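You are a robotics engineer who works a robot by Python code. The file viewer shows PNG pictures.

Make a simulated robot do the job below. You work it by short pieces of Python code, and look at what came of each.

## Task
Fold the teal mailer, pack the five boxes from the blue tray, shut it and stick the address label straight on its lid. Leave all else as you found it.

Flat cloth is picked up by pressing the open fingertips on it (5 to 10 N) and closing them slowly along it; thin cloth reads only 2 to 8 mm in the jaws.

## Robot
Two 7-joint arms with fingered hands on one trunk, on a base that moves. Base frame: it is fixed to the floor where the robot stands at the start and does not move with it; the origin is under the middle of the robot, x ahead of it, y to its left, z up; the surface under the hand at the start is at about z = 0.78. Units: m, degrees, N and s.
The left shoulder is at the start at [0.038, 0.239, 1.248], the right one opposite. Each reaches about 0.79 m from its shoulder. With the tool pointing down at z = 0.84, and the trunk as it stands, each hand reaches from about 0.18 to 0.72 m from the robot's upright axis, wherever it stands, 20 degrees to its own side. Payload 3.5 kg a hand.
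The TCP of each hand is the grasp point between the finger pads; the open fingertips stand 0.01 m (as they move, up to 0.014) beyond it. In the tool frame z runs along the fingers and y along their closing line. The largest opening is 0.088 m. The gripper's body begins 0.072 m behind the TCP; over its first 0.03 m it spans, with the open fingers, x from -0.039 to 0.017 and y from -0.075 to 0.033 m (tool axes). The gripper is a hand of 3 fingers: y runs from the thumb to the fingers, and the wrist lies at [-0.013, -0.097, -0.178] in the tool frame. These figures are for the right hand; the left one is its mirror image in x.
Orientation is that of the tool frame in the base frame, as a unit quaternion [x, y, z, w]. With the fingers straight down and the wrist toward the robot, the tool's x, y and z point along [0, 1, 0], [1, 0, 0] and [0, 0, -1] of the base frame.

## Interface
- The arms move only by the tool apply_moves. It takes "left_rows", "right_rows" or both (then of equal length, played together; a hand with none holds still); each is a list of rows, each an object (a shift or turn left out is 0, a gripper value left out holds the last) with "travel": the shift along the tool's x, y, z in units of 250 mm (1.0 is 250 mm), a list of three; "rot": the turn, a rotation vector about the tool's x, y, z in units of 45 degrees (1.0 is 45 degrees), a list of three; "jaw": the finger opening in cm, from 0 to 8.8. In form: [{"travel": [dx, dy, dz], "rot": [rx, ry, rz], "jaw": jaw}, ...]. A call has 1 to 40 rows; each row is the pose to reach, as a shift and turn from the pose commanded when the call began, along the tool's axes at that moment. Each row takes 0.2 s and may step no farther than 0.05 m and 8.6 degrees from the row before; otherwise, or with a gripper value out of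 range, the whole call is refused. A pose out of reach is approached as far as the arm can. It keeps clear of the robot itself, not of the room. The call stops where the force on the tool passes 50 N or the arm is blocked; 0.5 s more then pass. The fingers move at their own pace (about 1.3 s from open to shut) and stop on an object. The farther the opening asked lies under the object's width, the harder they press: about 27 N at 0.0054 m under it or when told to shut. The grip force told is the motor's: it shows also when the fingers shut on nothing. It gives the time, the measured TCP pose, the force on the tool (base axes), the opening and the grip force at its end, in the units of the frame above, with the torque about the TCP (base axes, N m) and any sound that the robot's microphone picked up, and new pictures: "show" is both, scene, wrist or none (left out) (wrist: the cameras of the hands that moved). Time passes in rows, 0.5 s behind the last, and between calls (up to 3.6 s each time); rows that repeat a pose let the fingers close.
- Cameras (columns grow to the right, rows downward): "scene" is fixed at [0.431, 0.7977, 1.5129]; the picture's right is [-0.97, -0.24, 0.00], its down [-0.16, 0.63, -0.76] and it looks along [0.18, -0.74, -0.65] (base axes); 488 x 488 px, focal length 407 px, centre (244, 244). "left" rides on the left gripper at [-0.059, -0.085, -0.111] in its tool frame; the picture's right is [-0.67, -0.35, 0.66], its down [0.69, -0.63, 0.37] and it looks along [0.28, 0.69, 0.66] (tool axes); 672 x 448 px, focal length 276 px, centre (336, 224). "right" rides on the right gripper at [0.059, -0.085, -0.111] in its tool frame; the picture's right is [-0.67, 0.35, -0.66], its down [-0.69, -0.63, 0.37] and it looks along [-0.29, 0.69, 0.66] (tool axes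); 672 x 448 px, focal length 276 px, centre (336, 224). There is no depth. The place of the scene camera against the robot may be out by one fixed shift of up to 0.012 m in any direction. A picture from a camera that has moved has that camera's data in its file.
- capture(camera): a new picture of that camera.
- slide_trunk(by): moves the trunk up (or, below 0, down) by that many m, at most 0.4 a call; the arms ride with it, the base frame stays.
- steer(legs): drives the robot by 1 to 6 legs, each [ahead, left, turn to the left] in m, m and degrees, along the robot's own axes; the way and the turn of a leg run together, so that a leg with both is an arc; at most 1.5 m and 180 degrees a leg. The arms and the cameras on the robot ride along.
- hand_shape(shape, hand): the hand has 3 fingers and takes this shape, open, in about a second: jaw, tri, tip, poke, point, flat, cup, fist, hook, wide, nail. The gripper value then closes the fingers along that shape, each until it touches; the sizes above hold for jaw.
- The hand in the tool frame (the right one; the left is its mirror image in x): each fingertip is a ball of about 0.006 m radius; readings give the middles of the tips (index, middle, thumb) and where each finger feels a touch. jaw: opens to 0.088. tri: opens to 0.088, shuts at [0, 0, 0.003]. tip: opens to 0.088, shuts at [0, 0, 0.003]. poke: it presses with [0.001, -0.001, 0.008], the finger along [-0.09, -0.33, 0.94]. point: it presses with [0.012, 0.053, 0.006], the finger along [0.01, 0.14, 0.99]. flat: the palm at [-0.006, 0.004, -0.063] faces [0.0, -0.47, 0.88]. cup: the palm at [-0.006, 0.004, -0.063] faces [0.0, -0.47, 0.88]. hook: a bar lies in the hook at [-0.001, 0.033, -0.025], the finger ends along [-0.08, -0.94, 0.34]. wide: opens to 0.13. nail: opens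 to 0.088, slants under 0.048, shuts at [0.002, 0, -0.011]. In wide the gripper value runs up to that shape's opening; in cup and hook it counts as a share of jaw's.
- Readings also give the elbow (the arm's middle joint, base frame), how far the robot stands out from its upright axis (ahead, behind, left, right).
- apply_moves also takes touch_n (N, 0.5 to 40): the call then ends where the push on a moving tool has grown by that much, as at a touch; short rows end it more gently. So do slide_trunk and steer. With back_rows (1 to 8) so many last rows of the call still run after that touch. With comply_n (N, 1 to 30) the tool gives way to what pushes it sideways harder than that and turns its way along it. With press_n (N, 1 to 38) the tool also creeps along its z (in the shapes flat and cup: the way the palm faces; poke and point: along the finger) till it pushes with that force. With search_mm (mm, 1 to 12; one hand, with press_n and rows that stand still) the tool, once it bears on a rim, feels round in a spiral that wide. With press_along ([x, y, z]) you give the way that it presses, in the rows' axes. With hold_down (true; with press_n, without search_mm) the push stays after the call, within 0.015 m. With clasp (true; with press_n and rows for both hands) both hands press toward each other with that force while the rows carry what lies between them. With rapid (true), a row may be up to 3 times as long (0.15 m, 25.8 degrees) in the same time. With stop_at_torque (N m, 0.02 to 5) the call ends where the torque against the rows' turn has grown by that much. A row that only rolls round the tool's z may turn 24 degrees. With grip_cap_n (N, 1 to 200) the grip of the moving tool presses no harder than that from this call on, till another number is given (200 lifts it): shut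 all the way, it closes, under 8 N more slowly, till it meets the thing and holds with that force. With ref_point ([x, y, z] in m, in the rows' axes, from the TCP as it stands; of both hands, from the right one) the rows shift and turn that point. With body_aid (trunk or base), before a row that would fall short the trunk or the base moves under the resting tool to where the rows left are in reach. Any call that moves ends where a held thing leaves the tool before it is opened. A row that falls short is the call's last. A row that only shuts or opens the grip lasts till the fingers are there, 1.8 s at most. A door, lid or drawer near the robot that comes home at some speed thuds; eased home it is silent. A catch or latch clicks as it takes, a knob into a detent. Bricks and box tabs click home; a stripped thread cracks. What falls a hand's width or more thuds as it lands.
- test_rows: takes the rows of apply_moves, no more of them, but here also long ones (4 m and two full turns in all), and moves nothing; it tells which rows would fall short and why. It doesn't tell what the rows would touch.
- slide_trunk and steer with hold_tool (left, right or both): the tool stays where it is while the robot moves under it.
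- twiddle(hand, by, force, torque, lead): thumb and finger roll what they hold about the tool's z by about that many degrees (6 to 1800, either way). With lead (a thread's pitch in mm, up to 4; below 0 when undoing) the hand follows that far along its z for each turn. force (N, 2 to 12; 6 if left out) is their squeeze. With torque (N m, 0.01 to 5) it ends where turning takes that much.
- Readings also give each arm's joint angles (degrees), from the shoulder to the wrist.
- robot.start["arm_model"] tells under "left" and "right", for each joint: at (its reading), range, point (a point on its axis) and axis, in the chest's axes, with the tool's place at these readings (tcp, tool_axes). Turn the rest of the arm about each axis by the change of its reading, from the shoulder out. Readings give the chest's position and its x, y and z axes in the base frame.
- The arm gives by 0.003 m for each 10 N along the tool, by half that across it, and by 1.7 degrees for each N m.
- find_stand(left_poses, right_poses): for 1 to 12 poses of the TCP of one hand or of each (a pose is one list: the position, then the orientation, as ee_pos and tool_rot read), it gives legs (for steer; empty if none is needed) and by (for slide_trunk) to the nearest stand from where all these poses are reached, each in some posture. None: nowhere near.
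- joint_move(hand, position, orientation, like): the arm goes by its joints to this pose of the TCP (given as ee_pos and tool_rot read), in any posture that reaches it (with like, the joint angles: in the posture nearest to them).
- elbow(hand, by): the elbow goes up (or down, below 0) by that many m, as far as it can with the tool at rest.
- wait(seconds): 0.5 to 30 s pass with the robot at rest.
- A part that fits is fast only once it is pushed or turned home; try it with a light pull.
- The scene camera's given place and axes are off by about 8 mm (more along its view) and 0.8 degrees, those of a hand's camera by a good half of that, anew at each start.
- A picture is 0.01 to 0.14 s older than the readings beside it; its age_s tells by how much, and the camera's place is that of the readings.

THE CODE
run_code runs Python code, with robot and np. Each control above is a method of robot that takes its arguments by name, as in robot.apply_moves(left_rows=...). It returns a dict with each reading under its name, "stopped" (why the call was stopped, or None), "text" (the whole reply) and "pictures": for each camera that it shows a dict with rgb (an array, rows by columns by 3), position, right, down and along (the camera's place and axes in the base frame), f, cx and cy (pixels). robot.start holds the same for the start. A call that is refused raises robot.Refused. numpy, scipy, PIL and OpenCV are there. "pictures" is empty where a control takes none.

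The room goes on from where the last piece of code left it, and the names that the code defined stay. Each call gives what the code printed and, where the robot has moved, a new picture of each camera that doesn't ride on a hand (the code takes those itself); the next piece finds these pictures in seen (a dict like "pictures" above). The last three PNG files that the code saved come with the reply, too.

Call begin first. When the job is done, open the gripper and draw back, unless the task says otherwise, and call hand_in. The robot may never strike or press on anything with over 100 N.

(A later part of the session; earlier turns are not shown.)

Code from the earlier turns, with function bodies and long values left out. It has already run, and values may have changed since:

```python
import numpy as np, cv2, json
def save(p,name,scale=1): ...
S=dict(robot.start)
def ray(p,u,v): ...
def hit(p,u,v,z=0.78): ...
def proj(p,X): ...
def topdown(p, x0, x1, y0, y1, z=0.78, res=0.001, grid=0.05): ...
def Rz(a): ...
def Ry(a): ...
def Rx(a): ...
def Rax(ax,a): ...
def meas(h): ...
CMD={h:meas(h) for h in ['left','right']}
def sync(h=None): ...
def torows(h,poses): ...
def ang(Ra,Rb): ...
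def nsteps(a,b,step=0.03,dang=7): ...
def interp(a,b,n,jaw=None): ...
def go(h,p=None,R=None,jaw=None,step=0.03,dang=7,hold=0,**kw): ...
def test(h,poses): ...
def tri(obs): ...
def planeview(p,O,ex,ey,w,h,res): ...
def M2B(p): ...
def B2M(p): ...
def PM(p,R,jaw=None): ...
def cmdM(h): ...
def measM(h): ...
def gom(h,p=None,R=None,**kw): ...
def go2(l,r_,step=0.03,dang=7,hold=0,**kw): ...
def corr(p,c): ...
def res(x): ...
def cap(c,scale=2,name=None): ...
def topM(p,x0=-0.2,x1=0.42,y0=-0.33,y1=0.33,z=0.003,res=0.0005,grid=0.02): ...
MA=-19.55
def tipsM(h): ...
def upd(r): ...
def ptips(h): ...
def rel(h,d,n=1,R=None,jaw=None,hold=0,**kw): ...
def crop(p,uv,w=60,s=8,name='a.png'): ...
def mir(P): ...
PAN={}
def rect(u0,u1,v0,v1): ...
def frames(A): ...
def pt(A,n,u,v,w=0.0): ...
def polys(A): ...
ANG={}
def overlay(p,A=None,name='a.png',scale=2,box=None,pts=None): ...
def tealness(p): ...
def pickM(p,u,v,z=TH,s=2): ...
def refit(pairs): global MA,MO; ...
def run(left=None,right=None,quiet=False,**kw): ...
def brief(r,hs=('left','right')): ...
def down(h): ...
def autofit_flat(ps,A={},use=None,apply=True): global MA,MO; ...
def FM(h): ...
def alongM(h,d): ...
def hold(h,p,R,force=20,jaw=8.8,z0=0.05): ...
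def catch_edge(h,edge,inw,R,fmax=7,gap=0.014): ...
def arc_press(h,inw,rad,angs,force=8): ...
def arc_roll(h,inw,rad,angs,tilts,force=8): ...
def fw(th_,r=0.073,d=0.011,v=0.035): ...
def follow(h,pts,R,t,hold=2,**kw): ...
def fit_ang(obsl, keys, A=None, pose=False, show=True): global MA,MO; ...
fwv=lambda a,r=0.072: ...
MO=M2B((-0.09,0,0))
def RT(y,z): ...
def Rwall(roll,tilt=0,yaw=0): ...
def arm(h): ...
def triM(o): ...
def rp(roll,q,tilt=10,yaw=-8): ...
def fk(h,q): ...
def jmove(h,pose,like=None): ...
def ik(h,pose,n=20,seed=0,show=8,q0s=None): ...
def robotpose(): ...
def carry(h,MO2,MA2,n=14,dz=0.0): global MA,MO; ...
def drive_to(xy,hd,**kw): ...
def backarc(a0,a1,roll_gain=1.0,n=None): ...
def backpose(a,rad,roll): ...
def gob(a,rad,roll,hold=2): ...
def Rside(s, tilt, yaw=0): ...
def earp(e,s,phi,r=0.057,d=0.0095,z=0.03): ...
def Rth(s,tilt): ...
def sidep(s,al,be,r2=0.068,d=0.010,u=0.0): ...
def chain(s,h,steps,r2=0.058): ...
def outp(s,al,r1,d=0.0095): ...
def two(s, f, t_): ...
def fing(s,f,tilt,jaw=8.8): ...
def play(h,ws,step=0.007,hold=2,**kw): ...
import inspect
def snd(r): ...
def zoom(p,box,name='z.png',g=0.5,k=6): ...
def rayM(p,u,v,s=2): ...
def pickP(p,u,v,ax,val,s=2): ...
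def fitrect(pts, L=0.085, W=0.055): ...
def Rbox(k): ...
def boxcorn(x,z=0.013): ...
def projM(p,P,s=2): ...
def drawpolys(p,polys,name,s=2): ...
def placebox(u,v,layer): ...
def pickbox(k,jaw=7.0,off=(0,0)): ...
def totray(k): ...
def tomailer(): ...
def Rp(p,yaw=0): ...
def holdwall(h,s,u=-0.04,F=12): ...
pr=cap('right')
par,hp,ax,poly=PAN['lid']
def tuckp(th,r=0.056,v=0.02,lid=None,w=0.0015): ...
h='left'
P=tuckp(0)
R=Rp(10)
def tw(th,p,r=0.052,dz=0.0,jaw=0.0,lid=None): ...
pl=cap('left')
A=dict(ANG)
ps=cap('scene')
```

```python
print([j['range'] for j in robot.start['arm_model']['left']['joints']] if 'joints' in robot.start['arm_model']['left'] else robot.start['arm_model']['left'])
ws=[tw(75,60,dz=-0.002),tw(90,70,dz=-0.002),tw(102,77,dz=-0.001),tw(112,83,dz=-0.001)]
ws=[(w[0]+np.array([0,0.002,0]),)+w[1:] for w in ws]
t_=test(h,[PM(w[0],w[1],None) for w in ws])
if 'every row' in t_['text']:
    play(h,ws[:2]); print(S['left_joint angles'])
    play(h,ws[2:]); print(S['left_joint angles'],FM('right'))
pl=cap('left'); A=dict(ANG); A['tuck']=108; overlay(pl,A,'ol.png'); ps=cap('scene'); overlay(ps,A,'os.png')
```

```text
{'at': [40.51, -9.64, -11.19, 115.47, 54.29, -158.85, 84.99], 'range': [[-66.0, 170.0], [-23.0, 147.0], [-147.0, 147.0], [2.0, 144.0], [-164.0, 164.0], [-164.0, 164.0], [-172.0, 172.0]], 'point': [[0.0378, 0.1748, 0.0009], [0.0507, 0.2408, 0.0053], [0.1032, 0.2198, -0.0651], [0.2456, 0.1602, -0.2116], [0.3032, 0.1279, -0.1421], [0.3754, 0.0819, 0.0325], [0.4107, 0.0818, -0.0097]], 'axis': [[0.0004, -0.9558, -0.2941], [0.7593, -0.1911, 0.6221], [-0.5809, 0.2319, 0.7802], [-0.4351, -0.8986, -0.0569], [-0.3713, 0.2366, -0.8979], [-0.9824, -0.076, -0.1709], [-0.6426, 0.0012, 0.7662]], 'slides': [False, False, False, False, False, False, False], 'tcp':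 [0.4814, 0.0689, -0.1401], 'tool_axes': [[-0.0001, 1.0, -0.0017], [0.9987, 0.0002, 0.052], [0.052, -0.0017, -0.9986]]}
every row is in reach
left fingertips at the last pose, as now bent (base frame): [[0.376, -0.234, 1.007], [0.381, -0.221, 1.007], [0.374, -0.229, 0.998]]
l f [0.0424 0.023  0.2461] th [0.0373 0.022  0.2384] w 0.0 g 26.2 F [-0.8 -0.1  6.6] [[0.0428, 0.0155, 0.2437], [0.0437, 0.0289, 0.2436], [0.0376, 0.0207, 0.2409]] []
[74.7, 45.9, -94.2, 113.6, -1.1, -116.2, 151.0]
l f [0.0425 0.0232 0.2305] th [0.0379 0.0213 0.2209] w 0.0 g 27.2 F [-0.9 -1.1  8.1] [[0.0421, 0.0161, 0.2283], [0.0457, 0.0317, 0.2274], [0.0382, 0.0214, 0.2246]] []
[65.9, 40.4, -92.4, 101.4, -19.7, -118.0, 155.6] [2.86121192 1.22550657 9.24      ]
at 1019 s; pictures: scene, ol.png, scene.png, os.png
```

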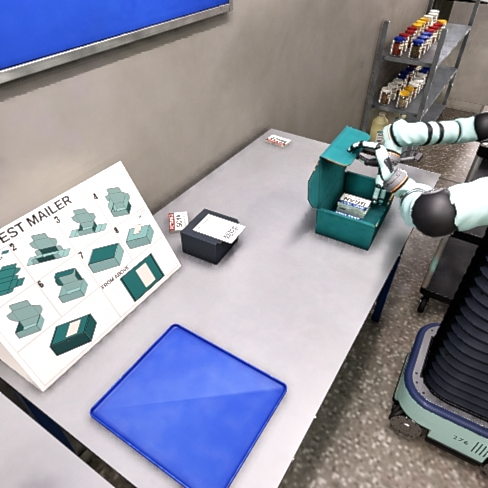

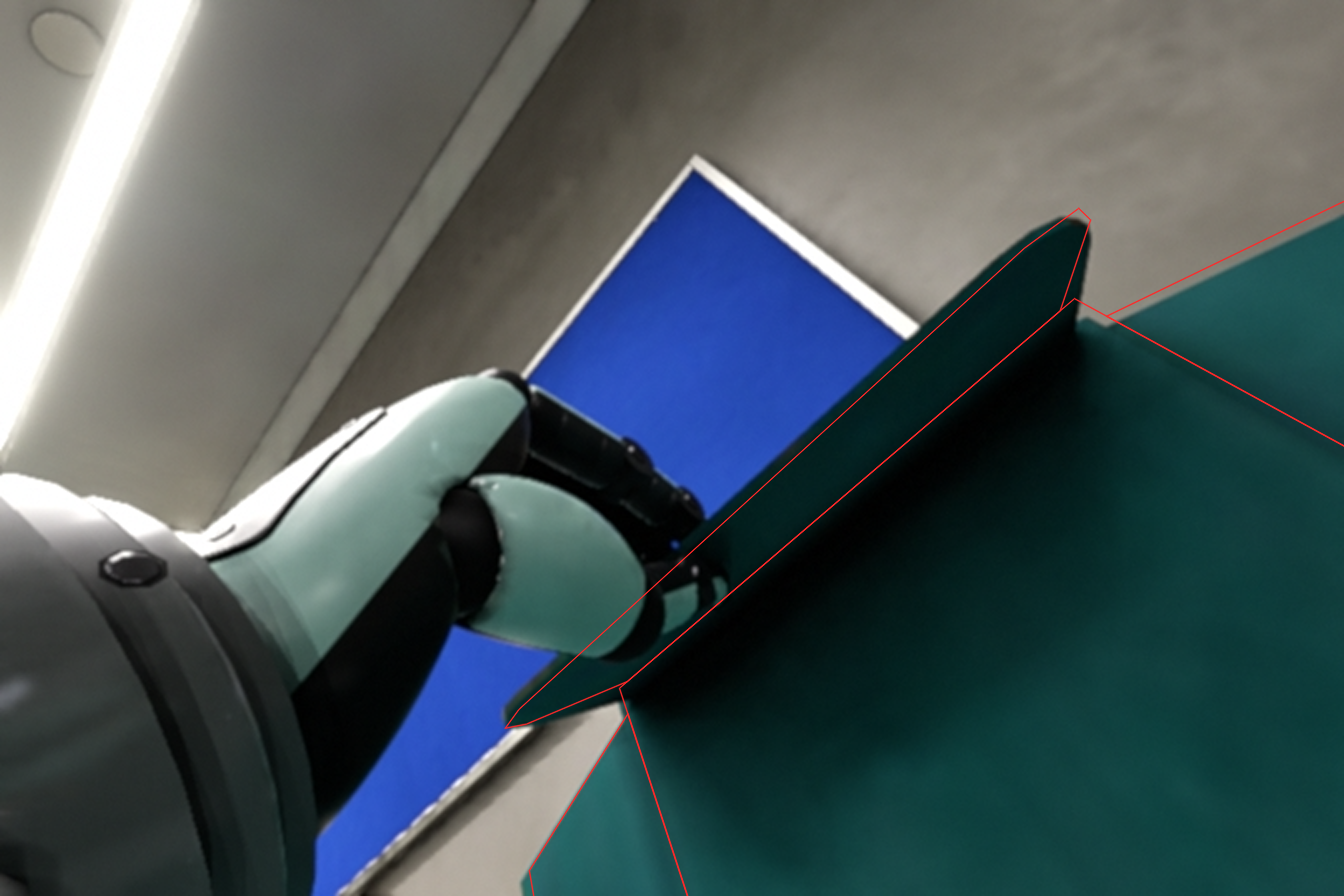

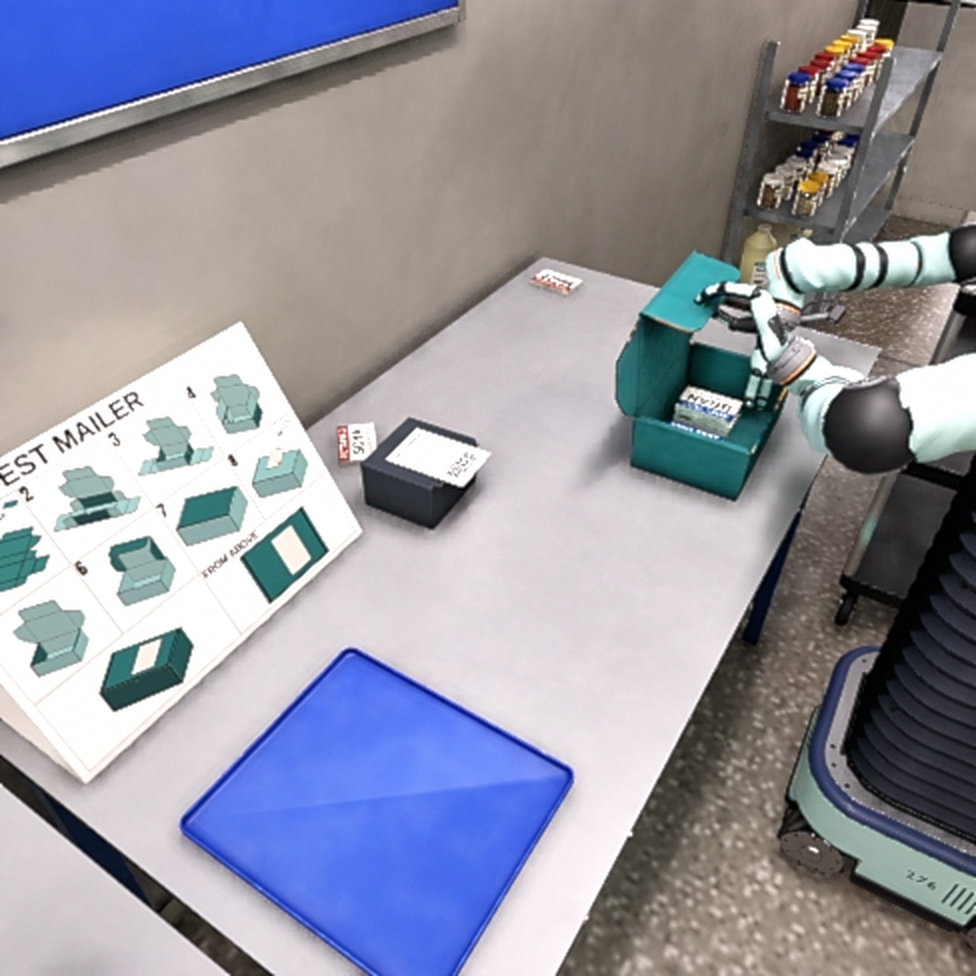

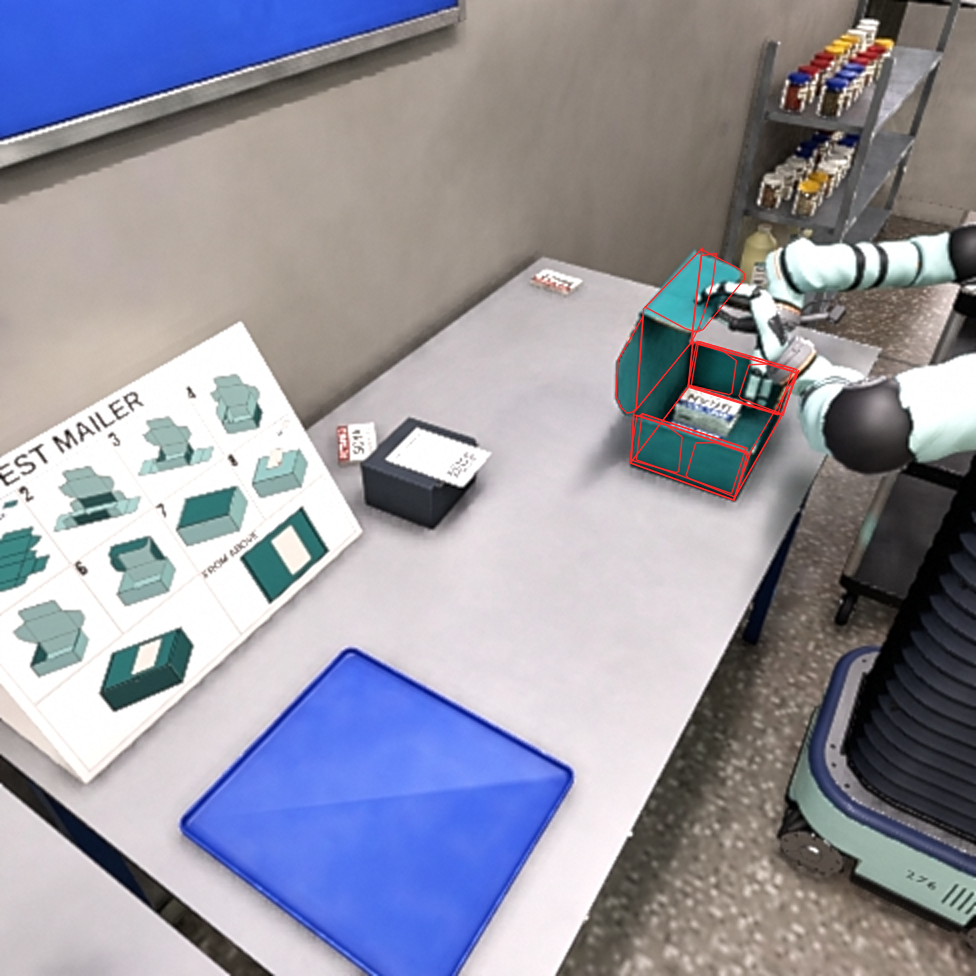

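```python
par,hp,ax,poly=PAN['tuck']
PAN['tuck']=(par,(0.308,0),ax,[(0.308,-0.102),(0.368,-0.102),(0.381,-0.097),(0.386,-0.084),(0.386,0.084),(0.381,0.097),(0.368,0.102),(0.308,0.102)])
par,hp,ax,poly=PAN['lid']; PAN['lid']=(par,hp,ax,[(0.16,-0.107),(0.308,-0.107),(0.308,0.107),(0.16,0.107)])
def tuckp(th,r=0.056,v=0.02,lid=None,w=0.0015):
    A=dict(ANG); A['tuck']=th
    if lid is not None: A['lid']=lid
    return np.array(pt(A,'tuck',0.308+r,v,w))
ws=[tw(90,76,r=0.054),tw(74,68,r=0.054)]; ws=[(w[0]+np.array([0,0.002,0]),)+w[1:] for w in ws]
play(h,ws)
p,R=cmdM(h)[:2]
gom(h,p,R,jaw=3.5,hold=4); ptips(h)
gom(h,p-0.06*R[:,2],R,jaw=3.5,step=0.012,hold=1)
pl=cap('left'); A=dict(ANG); A['tuck']=72; overlay(pl,A,'ol.png'); ps=cap('scene'); overlay(ps,A,'os.png')
```

```text
l f [0.0435 0.0238 0.2569] th [0.0374 0.0212 0.2497] w 0.0 g 27.5 F [ 0.2 -2.6  1.1] [[0.0417, 0.0164, 0.2546], [0.0435, 0.031, 0.2539], [0.0385, 0.0216, 0.2527]] []
t=1022.9 | L pM=[0.038, 0.0221, 0.2529] FM=[0.1, -0.5, 0.6] w=0.0355 g=0.1 
left tips [[0.0499, 0.0171, 0.2734], [0.0492, 0.0313, 0.2739], [0.0305, 0.0222, 0.229]] touch None
t=1024.5 | L pM=[-0.0182, 0.0227, 0.2753] FM=[0.7, -0.3, -0.5] w=0.0355 g=0.1
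at 1024 s; pictures: scene, ol.png, scene.png, os.png
```

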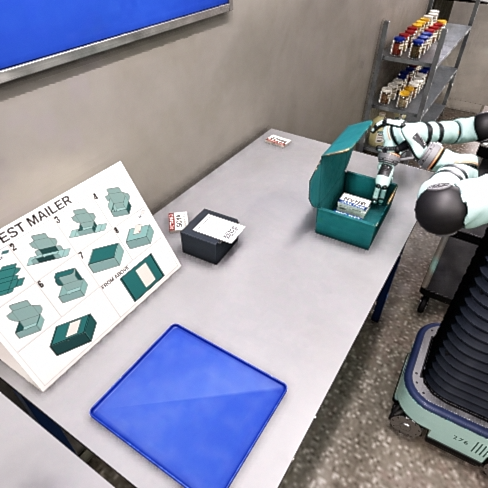

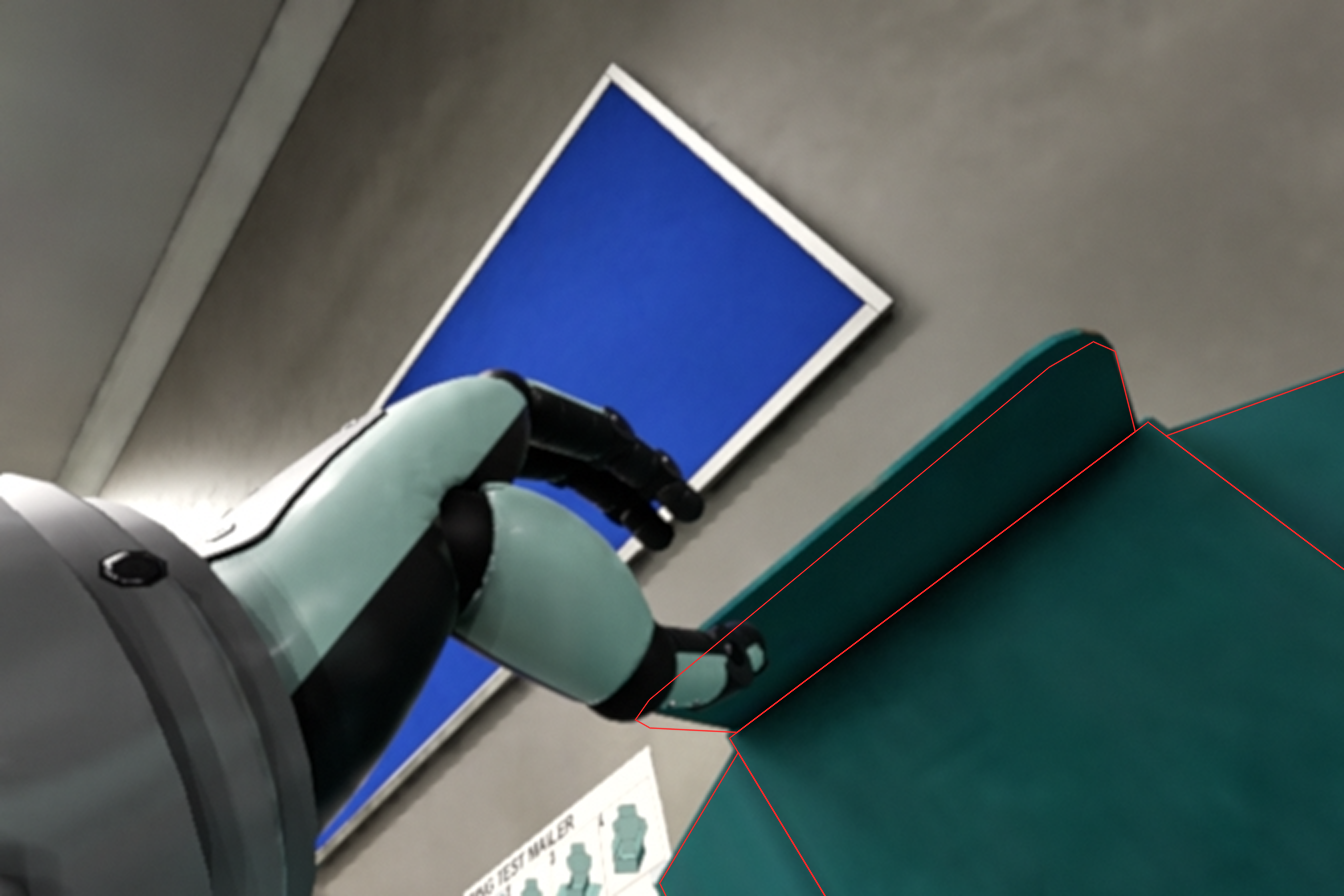

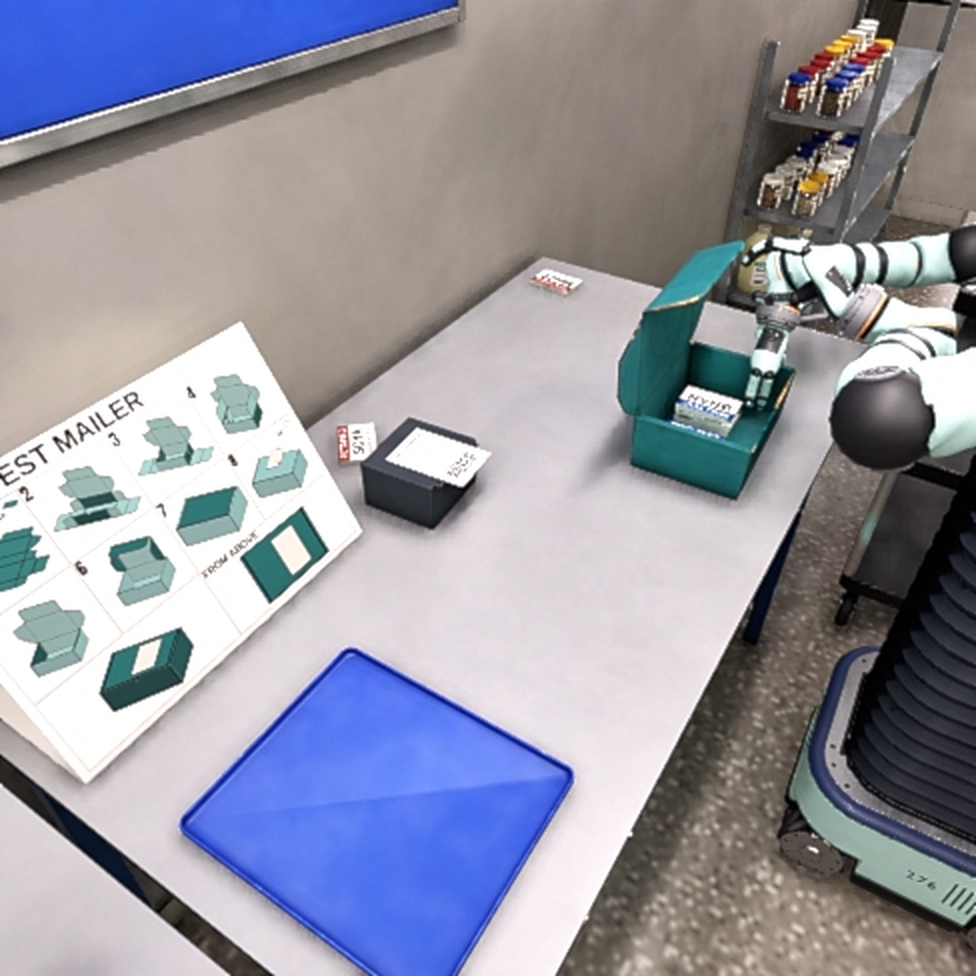

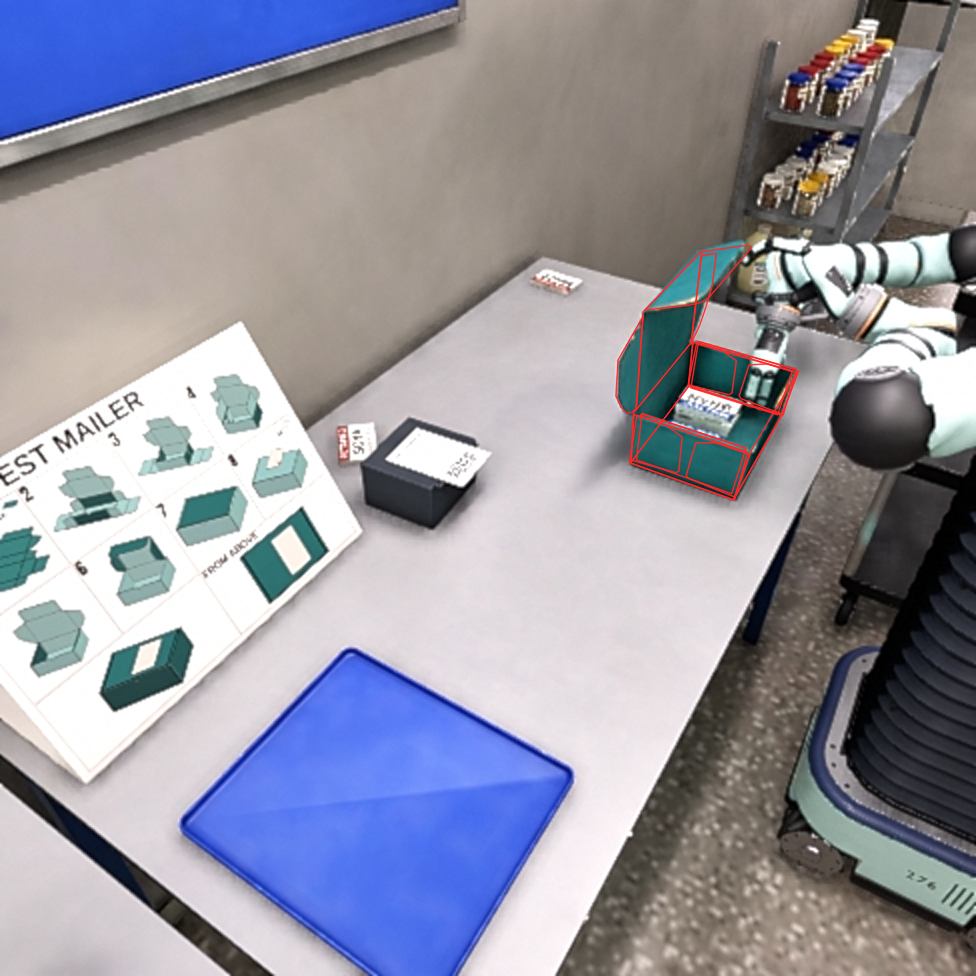

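```python
ANG['tuck']=67
gom('right',[-0.04,-0.114,0.0135],jaw=2.4,hold=3,quiet=True)
gom('right',[-0.04,-0.114,0.13],jaw=2.4,step=0.02,quiet=True)
gom('right',[-0.05,-0.25,0.18],jaw=3.5,step=0.03,quiet=True)
gom('left',[-0.07,0.10,0.28],Rp(60),step=0.03,quiet=True)
gom('left',[-0.05,0.22,0.22],Rp(25,-45),step=0.03,quiet=True); print(S['left_joint angles'])
drive_to(M2B([-0.48,0.0,0])[:2],-18.1)
def Rw(s,yaw,d):
    y_,d_=np.radians(yaw),np.radians(d)
    z=np.array([np.sin(y_)*np.cos(d_),-s*np.cos(y_)*np.cos(d_),-np.sin(d_)]); y=np.array([np.cos(y_),s*np.sin(y_),0]); return np.column_stack([np.cross(y,z),y,z])
def wingp(s,th,sl=0.085,r=0.052,w=0.0015,lid=None):
    A=dict(ANG); k='WL' if s>0 else 'WR'; A[k]=th
    if lid is not None: A['lid']=lid
    return np.array(pt(A,k,0.16+sl,s*(0.107+r),w))
for t in (0,30,60,97): print(np.round(wingp(1,t),4),np.round(wingp(-1,t),4))
for h_,s_ in (('left',1),('right',-1)):
    rows=[PM(wingp(s_,0)-0.07*Rw(s_,10,15)[:,2],Rw(s_,10,15),None)]+[PM(wingp(s_,t),Rw(s_,y,15),None) for t,y in [(0,10),(30,28),(60,47),(97,70)]]
    t_=test(h_,rows)
```

```text
!! off target left [ 0.0048 -0.016  -0.0001] 1.1
[82.4, 101.3, -97.8, 116.3, -2.2, 15.6, 81.4]
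t=1035.5 | L pM=[-0.0052, 0.2906, 0.2171] FM=[0.2, 0.7, 0.0] w=0.0355 g=0.0 | R pM=[-0.0096, -0.177, 0.1791] FM=[0.4, -0.9, -0.1] w=0.0332 g=0.1 
[-0.1294, -0.0858, -18.3] [-0.482  0.001  0.   ]
[0.0878 0.159  0.1716] [ 0.0878 -0.159   0.1716]
[0.062  0.1513 0.1734] [ 0.062  -0.1513  0.1734]
[0.0436 0.1317 0.1747] [ 0.0436 -0.1317  0.1747]
[0.0379 0.0992 0.1751] [ 0.0379 -0.0992  0.1751]
every row is in reach
left fingertips at the last pose, as now bent (base frame): [[0.413, -0.137, 0.96], [0.41, -0.134, 0.946], [0.382, -0.173, 0.955]]
every row is in reach
right fingertips at the last pose, as now bent (base frame): [[0.338, -0.366, 0.96], [0.335, -0.366, 0.946], [0.335, -0.319, 0.955]]
at 1035 s; pictures: scene
```

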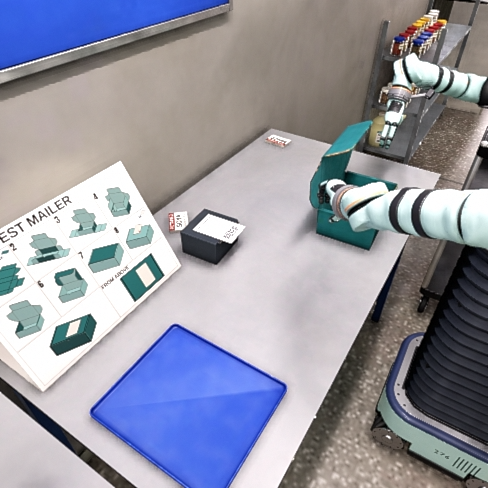

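```python
gom('right',[-0.02,-0.27,0.20],step=0.03,quiet=True)
for h_,s_ in (('left',1),('right',-1)):
    R=Rw(s_,10,15)
    gom(h_,[0.03,s_*0.28,0.205],R,jaw=3.5,step=0.03,quiet=True)
    gom(h_,wingp(s_,0)-0.07*R[:,2],R,jaw=3.5,step=0.02,hold=1); print(S[h_+'_joint angles'])
pl=cap('left'); pr=cap('right'); overlay(pl,ANG,'ol.png'); overlay(pr,ANG,'or.png')
```

```text
t=1040.9 | L pM=[0.0775, 0.2266, 0.1893] FM=[0.3, -0.2, -0.4] w=0.0355 g=0.0 
[64.0, 78.3, -86.9, 97.2, 59.8, 26.1, 90.5]
t=1046.8 | R pM=[0.0774, -0.2261, 0.1886] FM=[-0.5, -0.5, 0.6] w=0.0334 g=0.0 
[29.1, 62.3, -31.4, 96.2, 130.3, -18.2, 22.2]
at 1047 s; pictures: scene, right.png, ol.png, or.png
```

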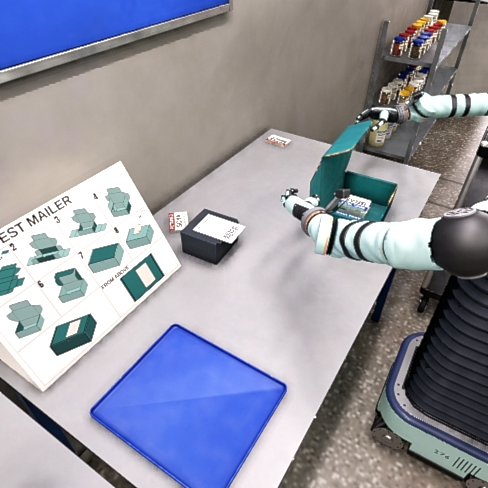

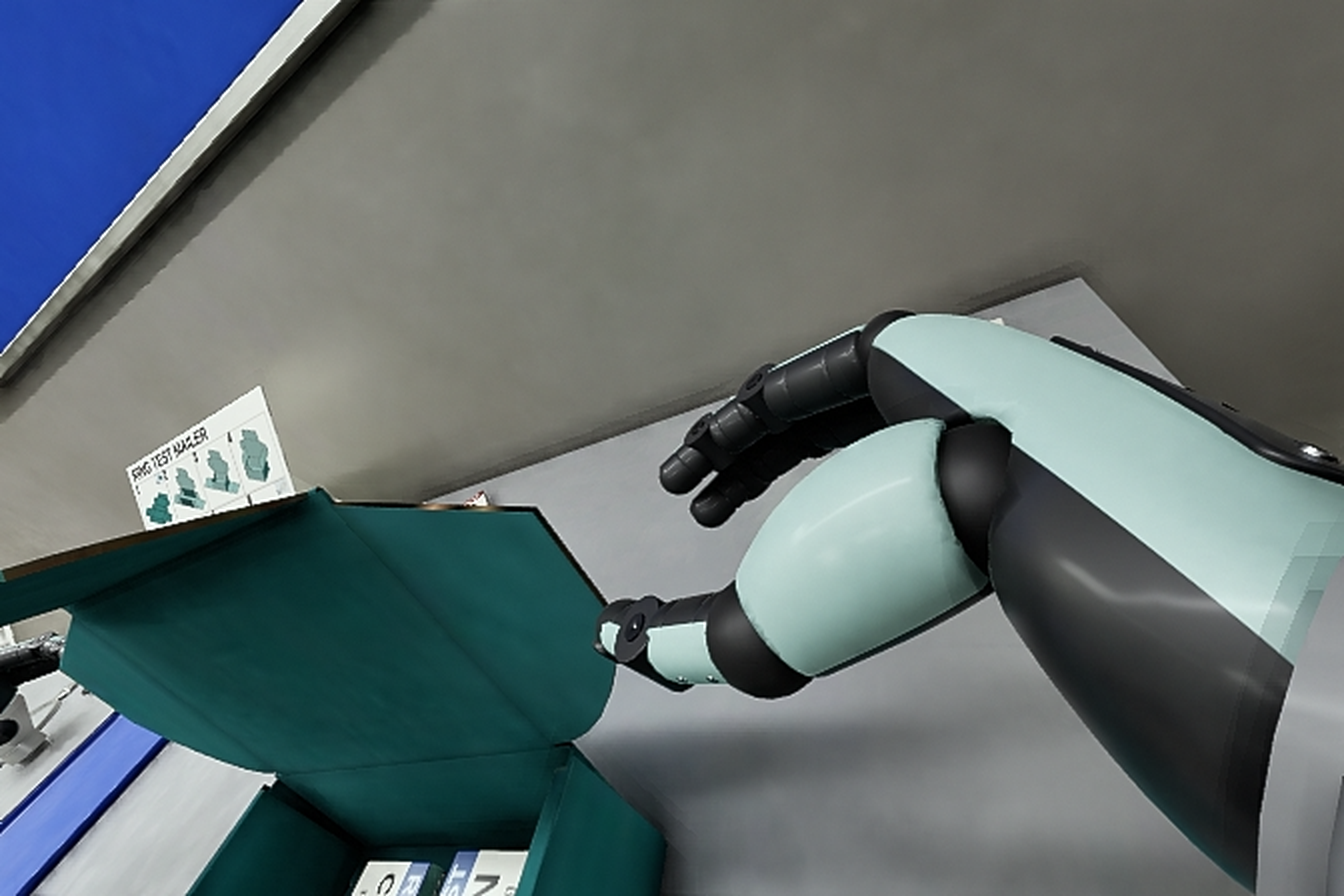

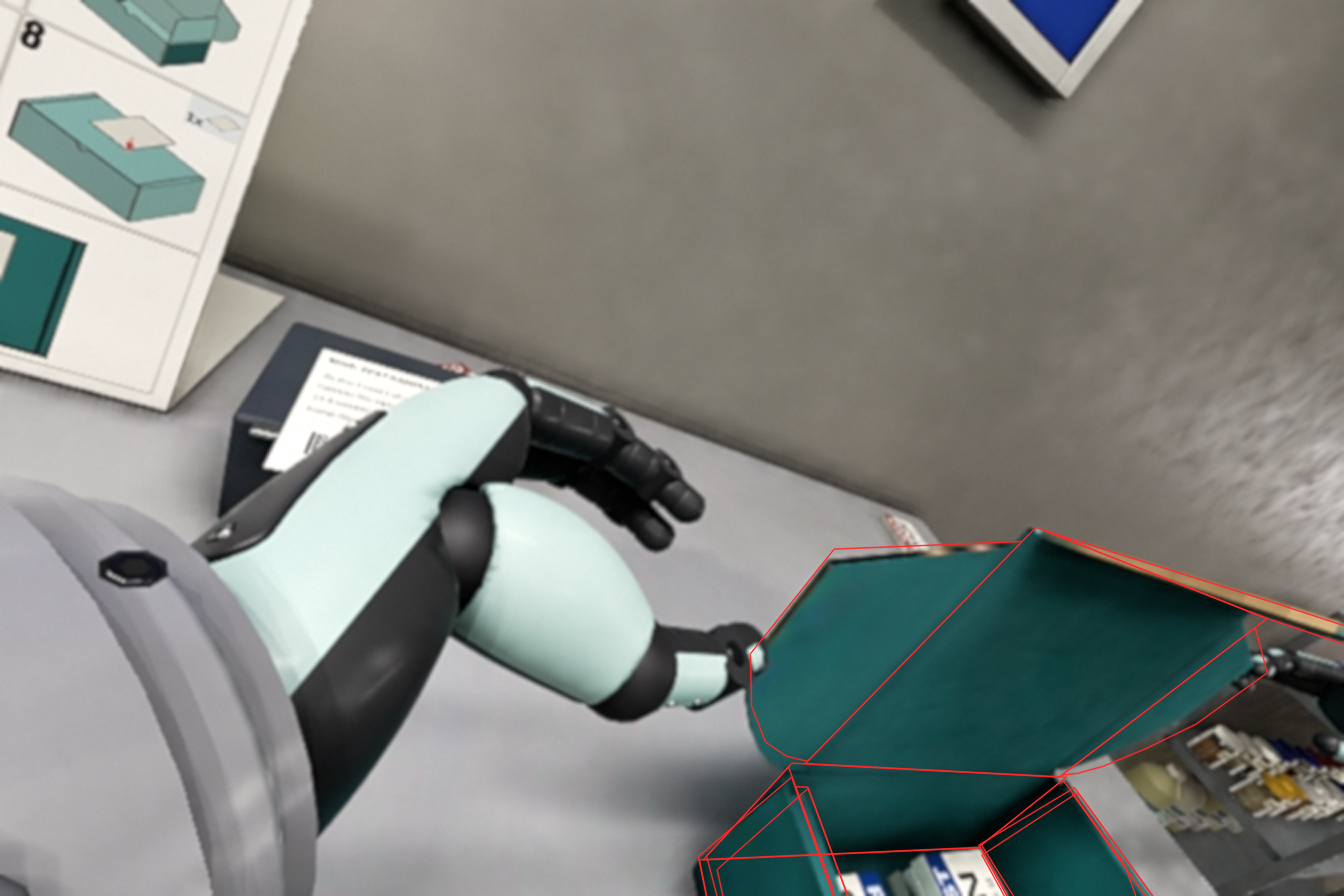

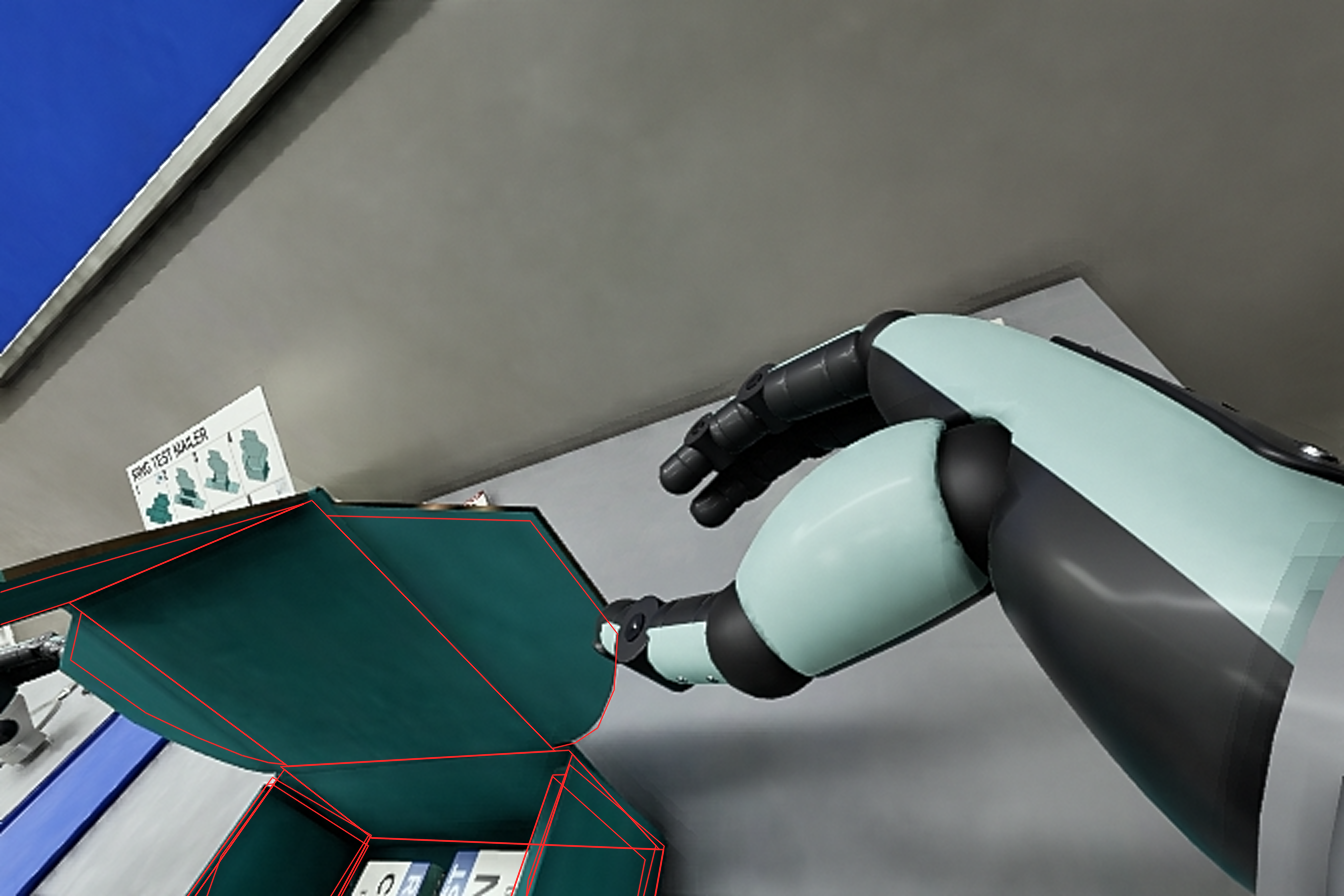

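```python
ps=cap('scene')
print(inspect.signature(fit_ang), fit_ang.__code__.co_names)
obs=[(pr,'lid',0.308,-0.107,0.003,317,491),(pr,'lid',0.16,0.107,0.003,279,773),(pr,'base',0.076,-0.1175,0,667,843),(pr,'WR',0.276,-0.181,0.003,533,513),
     (pl,'lid',0.308,0.107,0.003,1034,531),(pl,'WL',0.276,0.181,0.003,832,563),(pl,'base',0.076,0.1175,0,696,864),(pl,'lid',0.16,-0.107,0.003,1058,774)]
print(MO,MA)
res_=fit_ang(obs,['lid'],pose=True); print(res_); print(MO,MA,ANG)
overlay(pl,ANG,'ol.png'); overlay(pr,ANG,'or.png'); overlay(ps,ANG,'os.png')
```

```text
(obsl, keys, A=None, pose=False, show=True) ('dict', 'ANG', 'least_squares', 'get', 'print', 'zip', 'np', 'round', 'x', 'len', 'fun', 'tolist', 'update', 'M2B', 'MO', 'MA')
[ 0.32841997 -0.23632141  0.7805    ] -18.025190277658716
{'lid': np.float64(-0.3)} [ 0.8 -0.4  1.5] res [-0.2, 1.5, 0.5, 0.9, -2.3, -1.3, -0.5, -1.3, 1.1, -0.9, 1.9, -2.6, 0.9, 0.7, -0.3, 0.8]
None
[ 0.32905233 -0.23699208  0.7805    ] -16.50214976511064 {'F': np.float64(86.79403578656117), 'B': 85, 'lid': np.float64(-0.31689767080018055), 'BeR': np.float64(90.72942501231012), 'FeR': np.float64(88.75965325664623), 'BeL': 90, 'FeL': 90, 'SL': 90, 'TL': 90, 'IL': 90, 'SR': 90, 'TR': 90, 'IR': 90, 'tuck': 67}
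at 1047 s; pictures: ol.png, or.png, os.png
```

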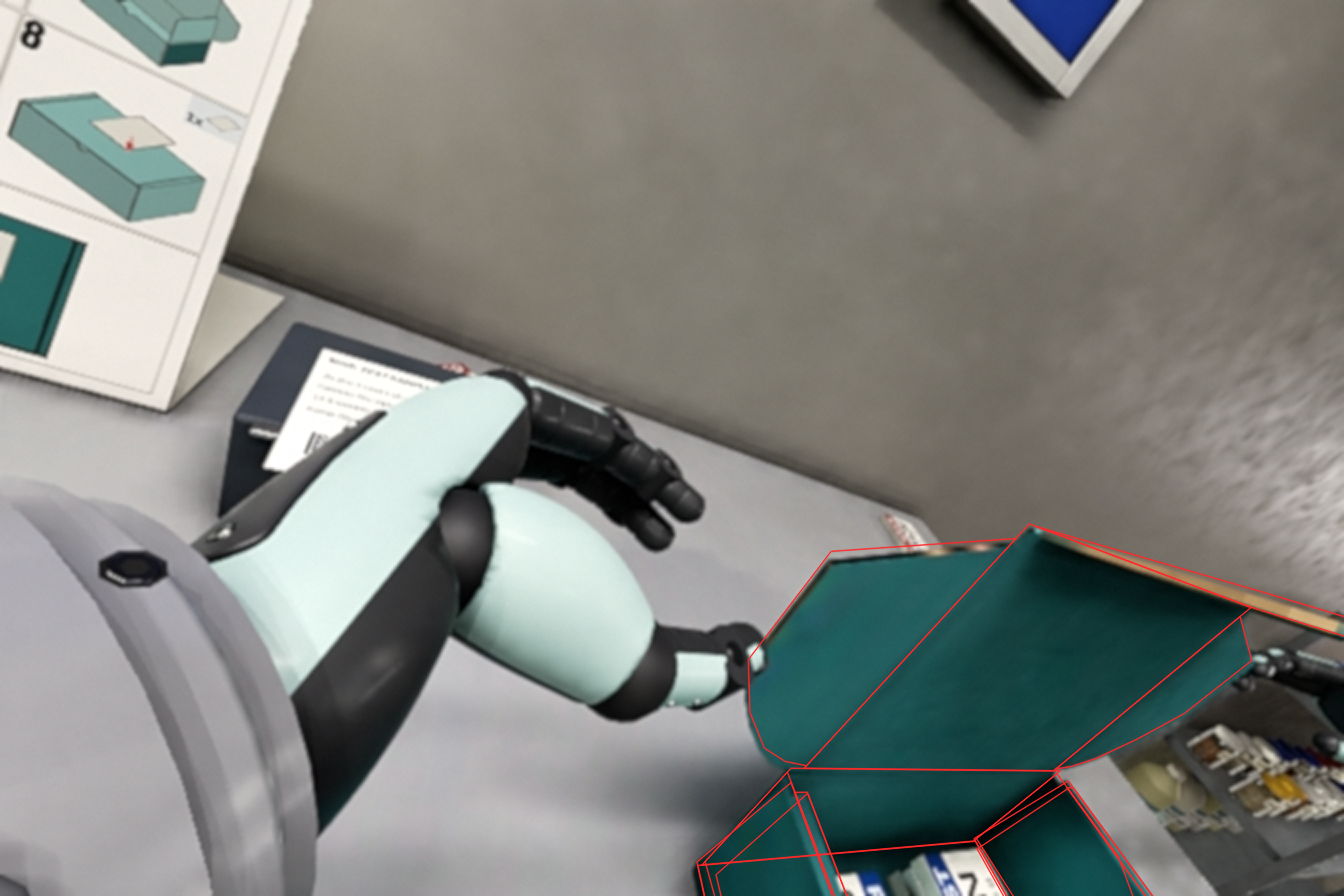

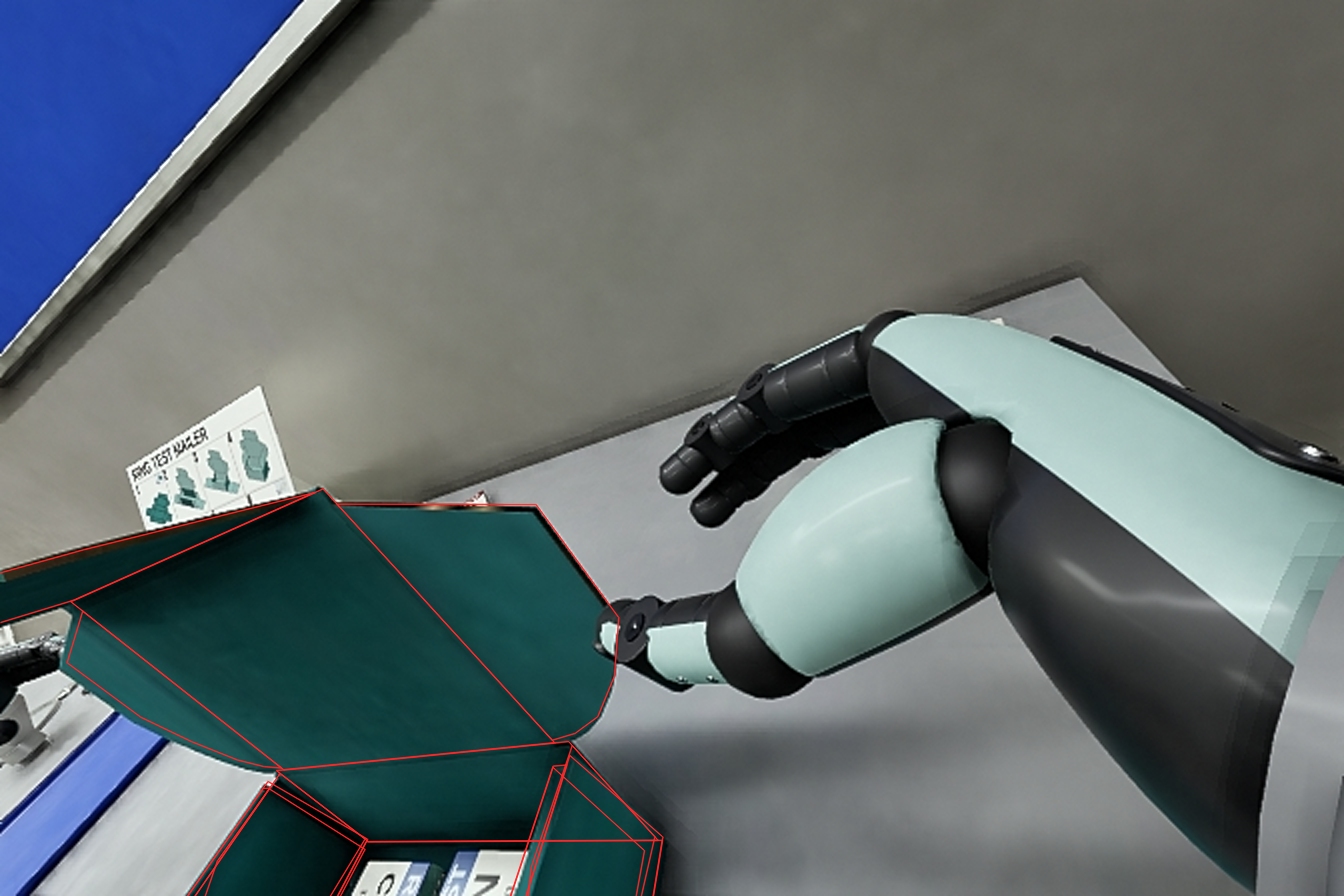

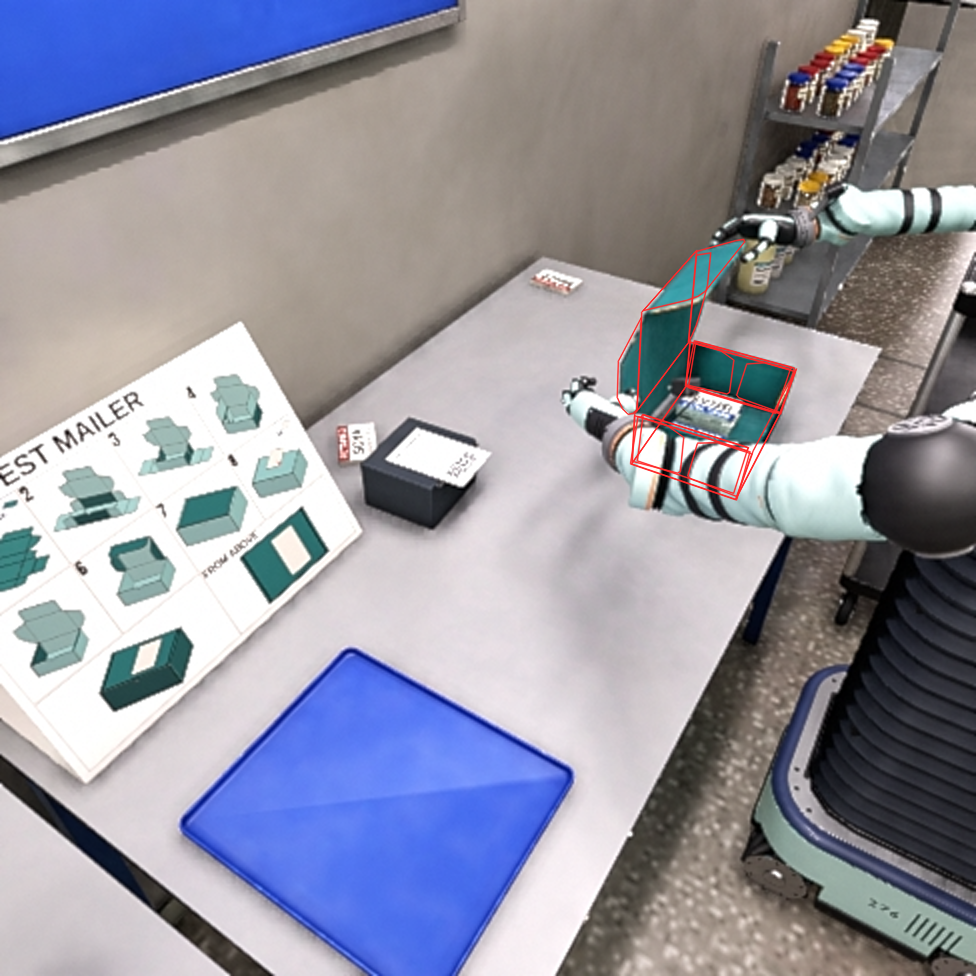

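```python
from scipy.spatial.transform import Rotation as Rot, Slerp
def play2(wl,wr,step=0.006,hold=2,astep=4.0,**kw):
    cur={'left':CMD['left'],'right':CMD['right']}; out={'left':[],'right':[]}
    for a,b in zip(wl,wr):
        tg={'left':PM(a[0],a[1],a[2]),'right':PM(b[0],b[1],b[2])}
        n=1
        for k in tg:
            n=max(n,int(np.ceil(np.linalg.norm(tg[k][0]-cur[k][0])/step)),int(np.ceil(np.degrees(Rot.from_matrix(cur[k][1].T@tg[k][1]).magnitude())/astep)))
        for k in tg:
            sl=Slerp([0,1],Rot.from_matrix([cur[k][1],tg[k][1]]))
            for i in range(1,n+1):
                out[k].append((cur[k][0]+(tg[k][0]-cur[k][0])*i/n, sl(i/n).as_matrix(), tg[k][2]))
            cur[k]=tg[k]
    for k in out: out[k]+= [out[k][-1]]*hold
    r=run(left=out['left'],right=out['right'],**kw)
    ptips('left'); ptips('right'); return r
def ww(s,th,yaw,r=0.052,sl=0.085,dv=0.0,du=0.0,jaw=0.0,back=0.003):
    R=Rw(s,yaw,15); return (wingp(s,th,sl,r)-back*R[:,2]+np.array([du,-s*dv,0]),R,jaw)
print(CMD['left'])
play2([ww(1,0,10,jaw=3.5,back=0.05),ww(1,0,10,jaw=3.5)],[ww(-1,0,10,jaw=3.5,back=0.05),ww(-1,0,10,jaw=3.5)],step=0.012)
play2([ww(1,0,10)],[ww(-1,0,10)],hold=7,grip_cap_n=27)
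pl=cap('left'); pr=cap('right')
```

```text
(array([ 0.47135343, -0.04506329,  0.96999763]), array([[ 0.03731361,  0.9903055 , -0.13380104],
       [ 0.25547587, -0.13889823, -0.95678595],
       [-0.96609512,  0.0015182 , -0.25818195]]))
t=1048.8 | L pM=[0.0876, 0.1618, 0.1711] FM=[0.2, 0.4, -0.1] w=0.0355 g=0.1 | R pM=[0.0882, -0.1609, 0.1727] FM=[0.3, 0.3, 0.1] w=0.0334 g=0.2 
left tips [[0.1114, 0.1613, 0.1749], [0.1109, 0.1657, 0.1614], [0.0632, 0.1558, 0.1706]] touch None
right tips [[0.1108, -0.1608, 0.1771], [0.1116, -0.1634, 0.1634], [0.0651, -0.1542, 0.1718]] touch None
t=1050.8 | L pM=[0.0893, 0.1629, 0.1721] FM=[-0.1, -0.1, 0.1] w=0.0017 g=26.9 | R pM=[0.0885, -0.161, 0.1722] FM=[0.1, -0.1, -0.0] w=0.0000 g=26.5 
left tips [[0.0928, 0.1604, 0.1761], [0.0913, 0.1627, 0.1617], [0.0808, 0.1597, 0.1719]] touch [[0.0886, 0.1598, 0.1755], [0.0874, 0.1632, 0.1628], [0.0855, 0.1591, 0.1713]]
right tips [[0.0941, -0.1575, 0.1766], [0.0931, -0.1598, 0.1624], [0.0841, -0.1583, 0.1721]] touch [[0.0908, -0.1577, 0.1762], [0.0894, -0.1609, 0.1629], [0.087, -0.1577, 0.1701]]
at 1051 s; pictures: scene, left.png, right.png
```

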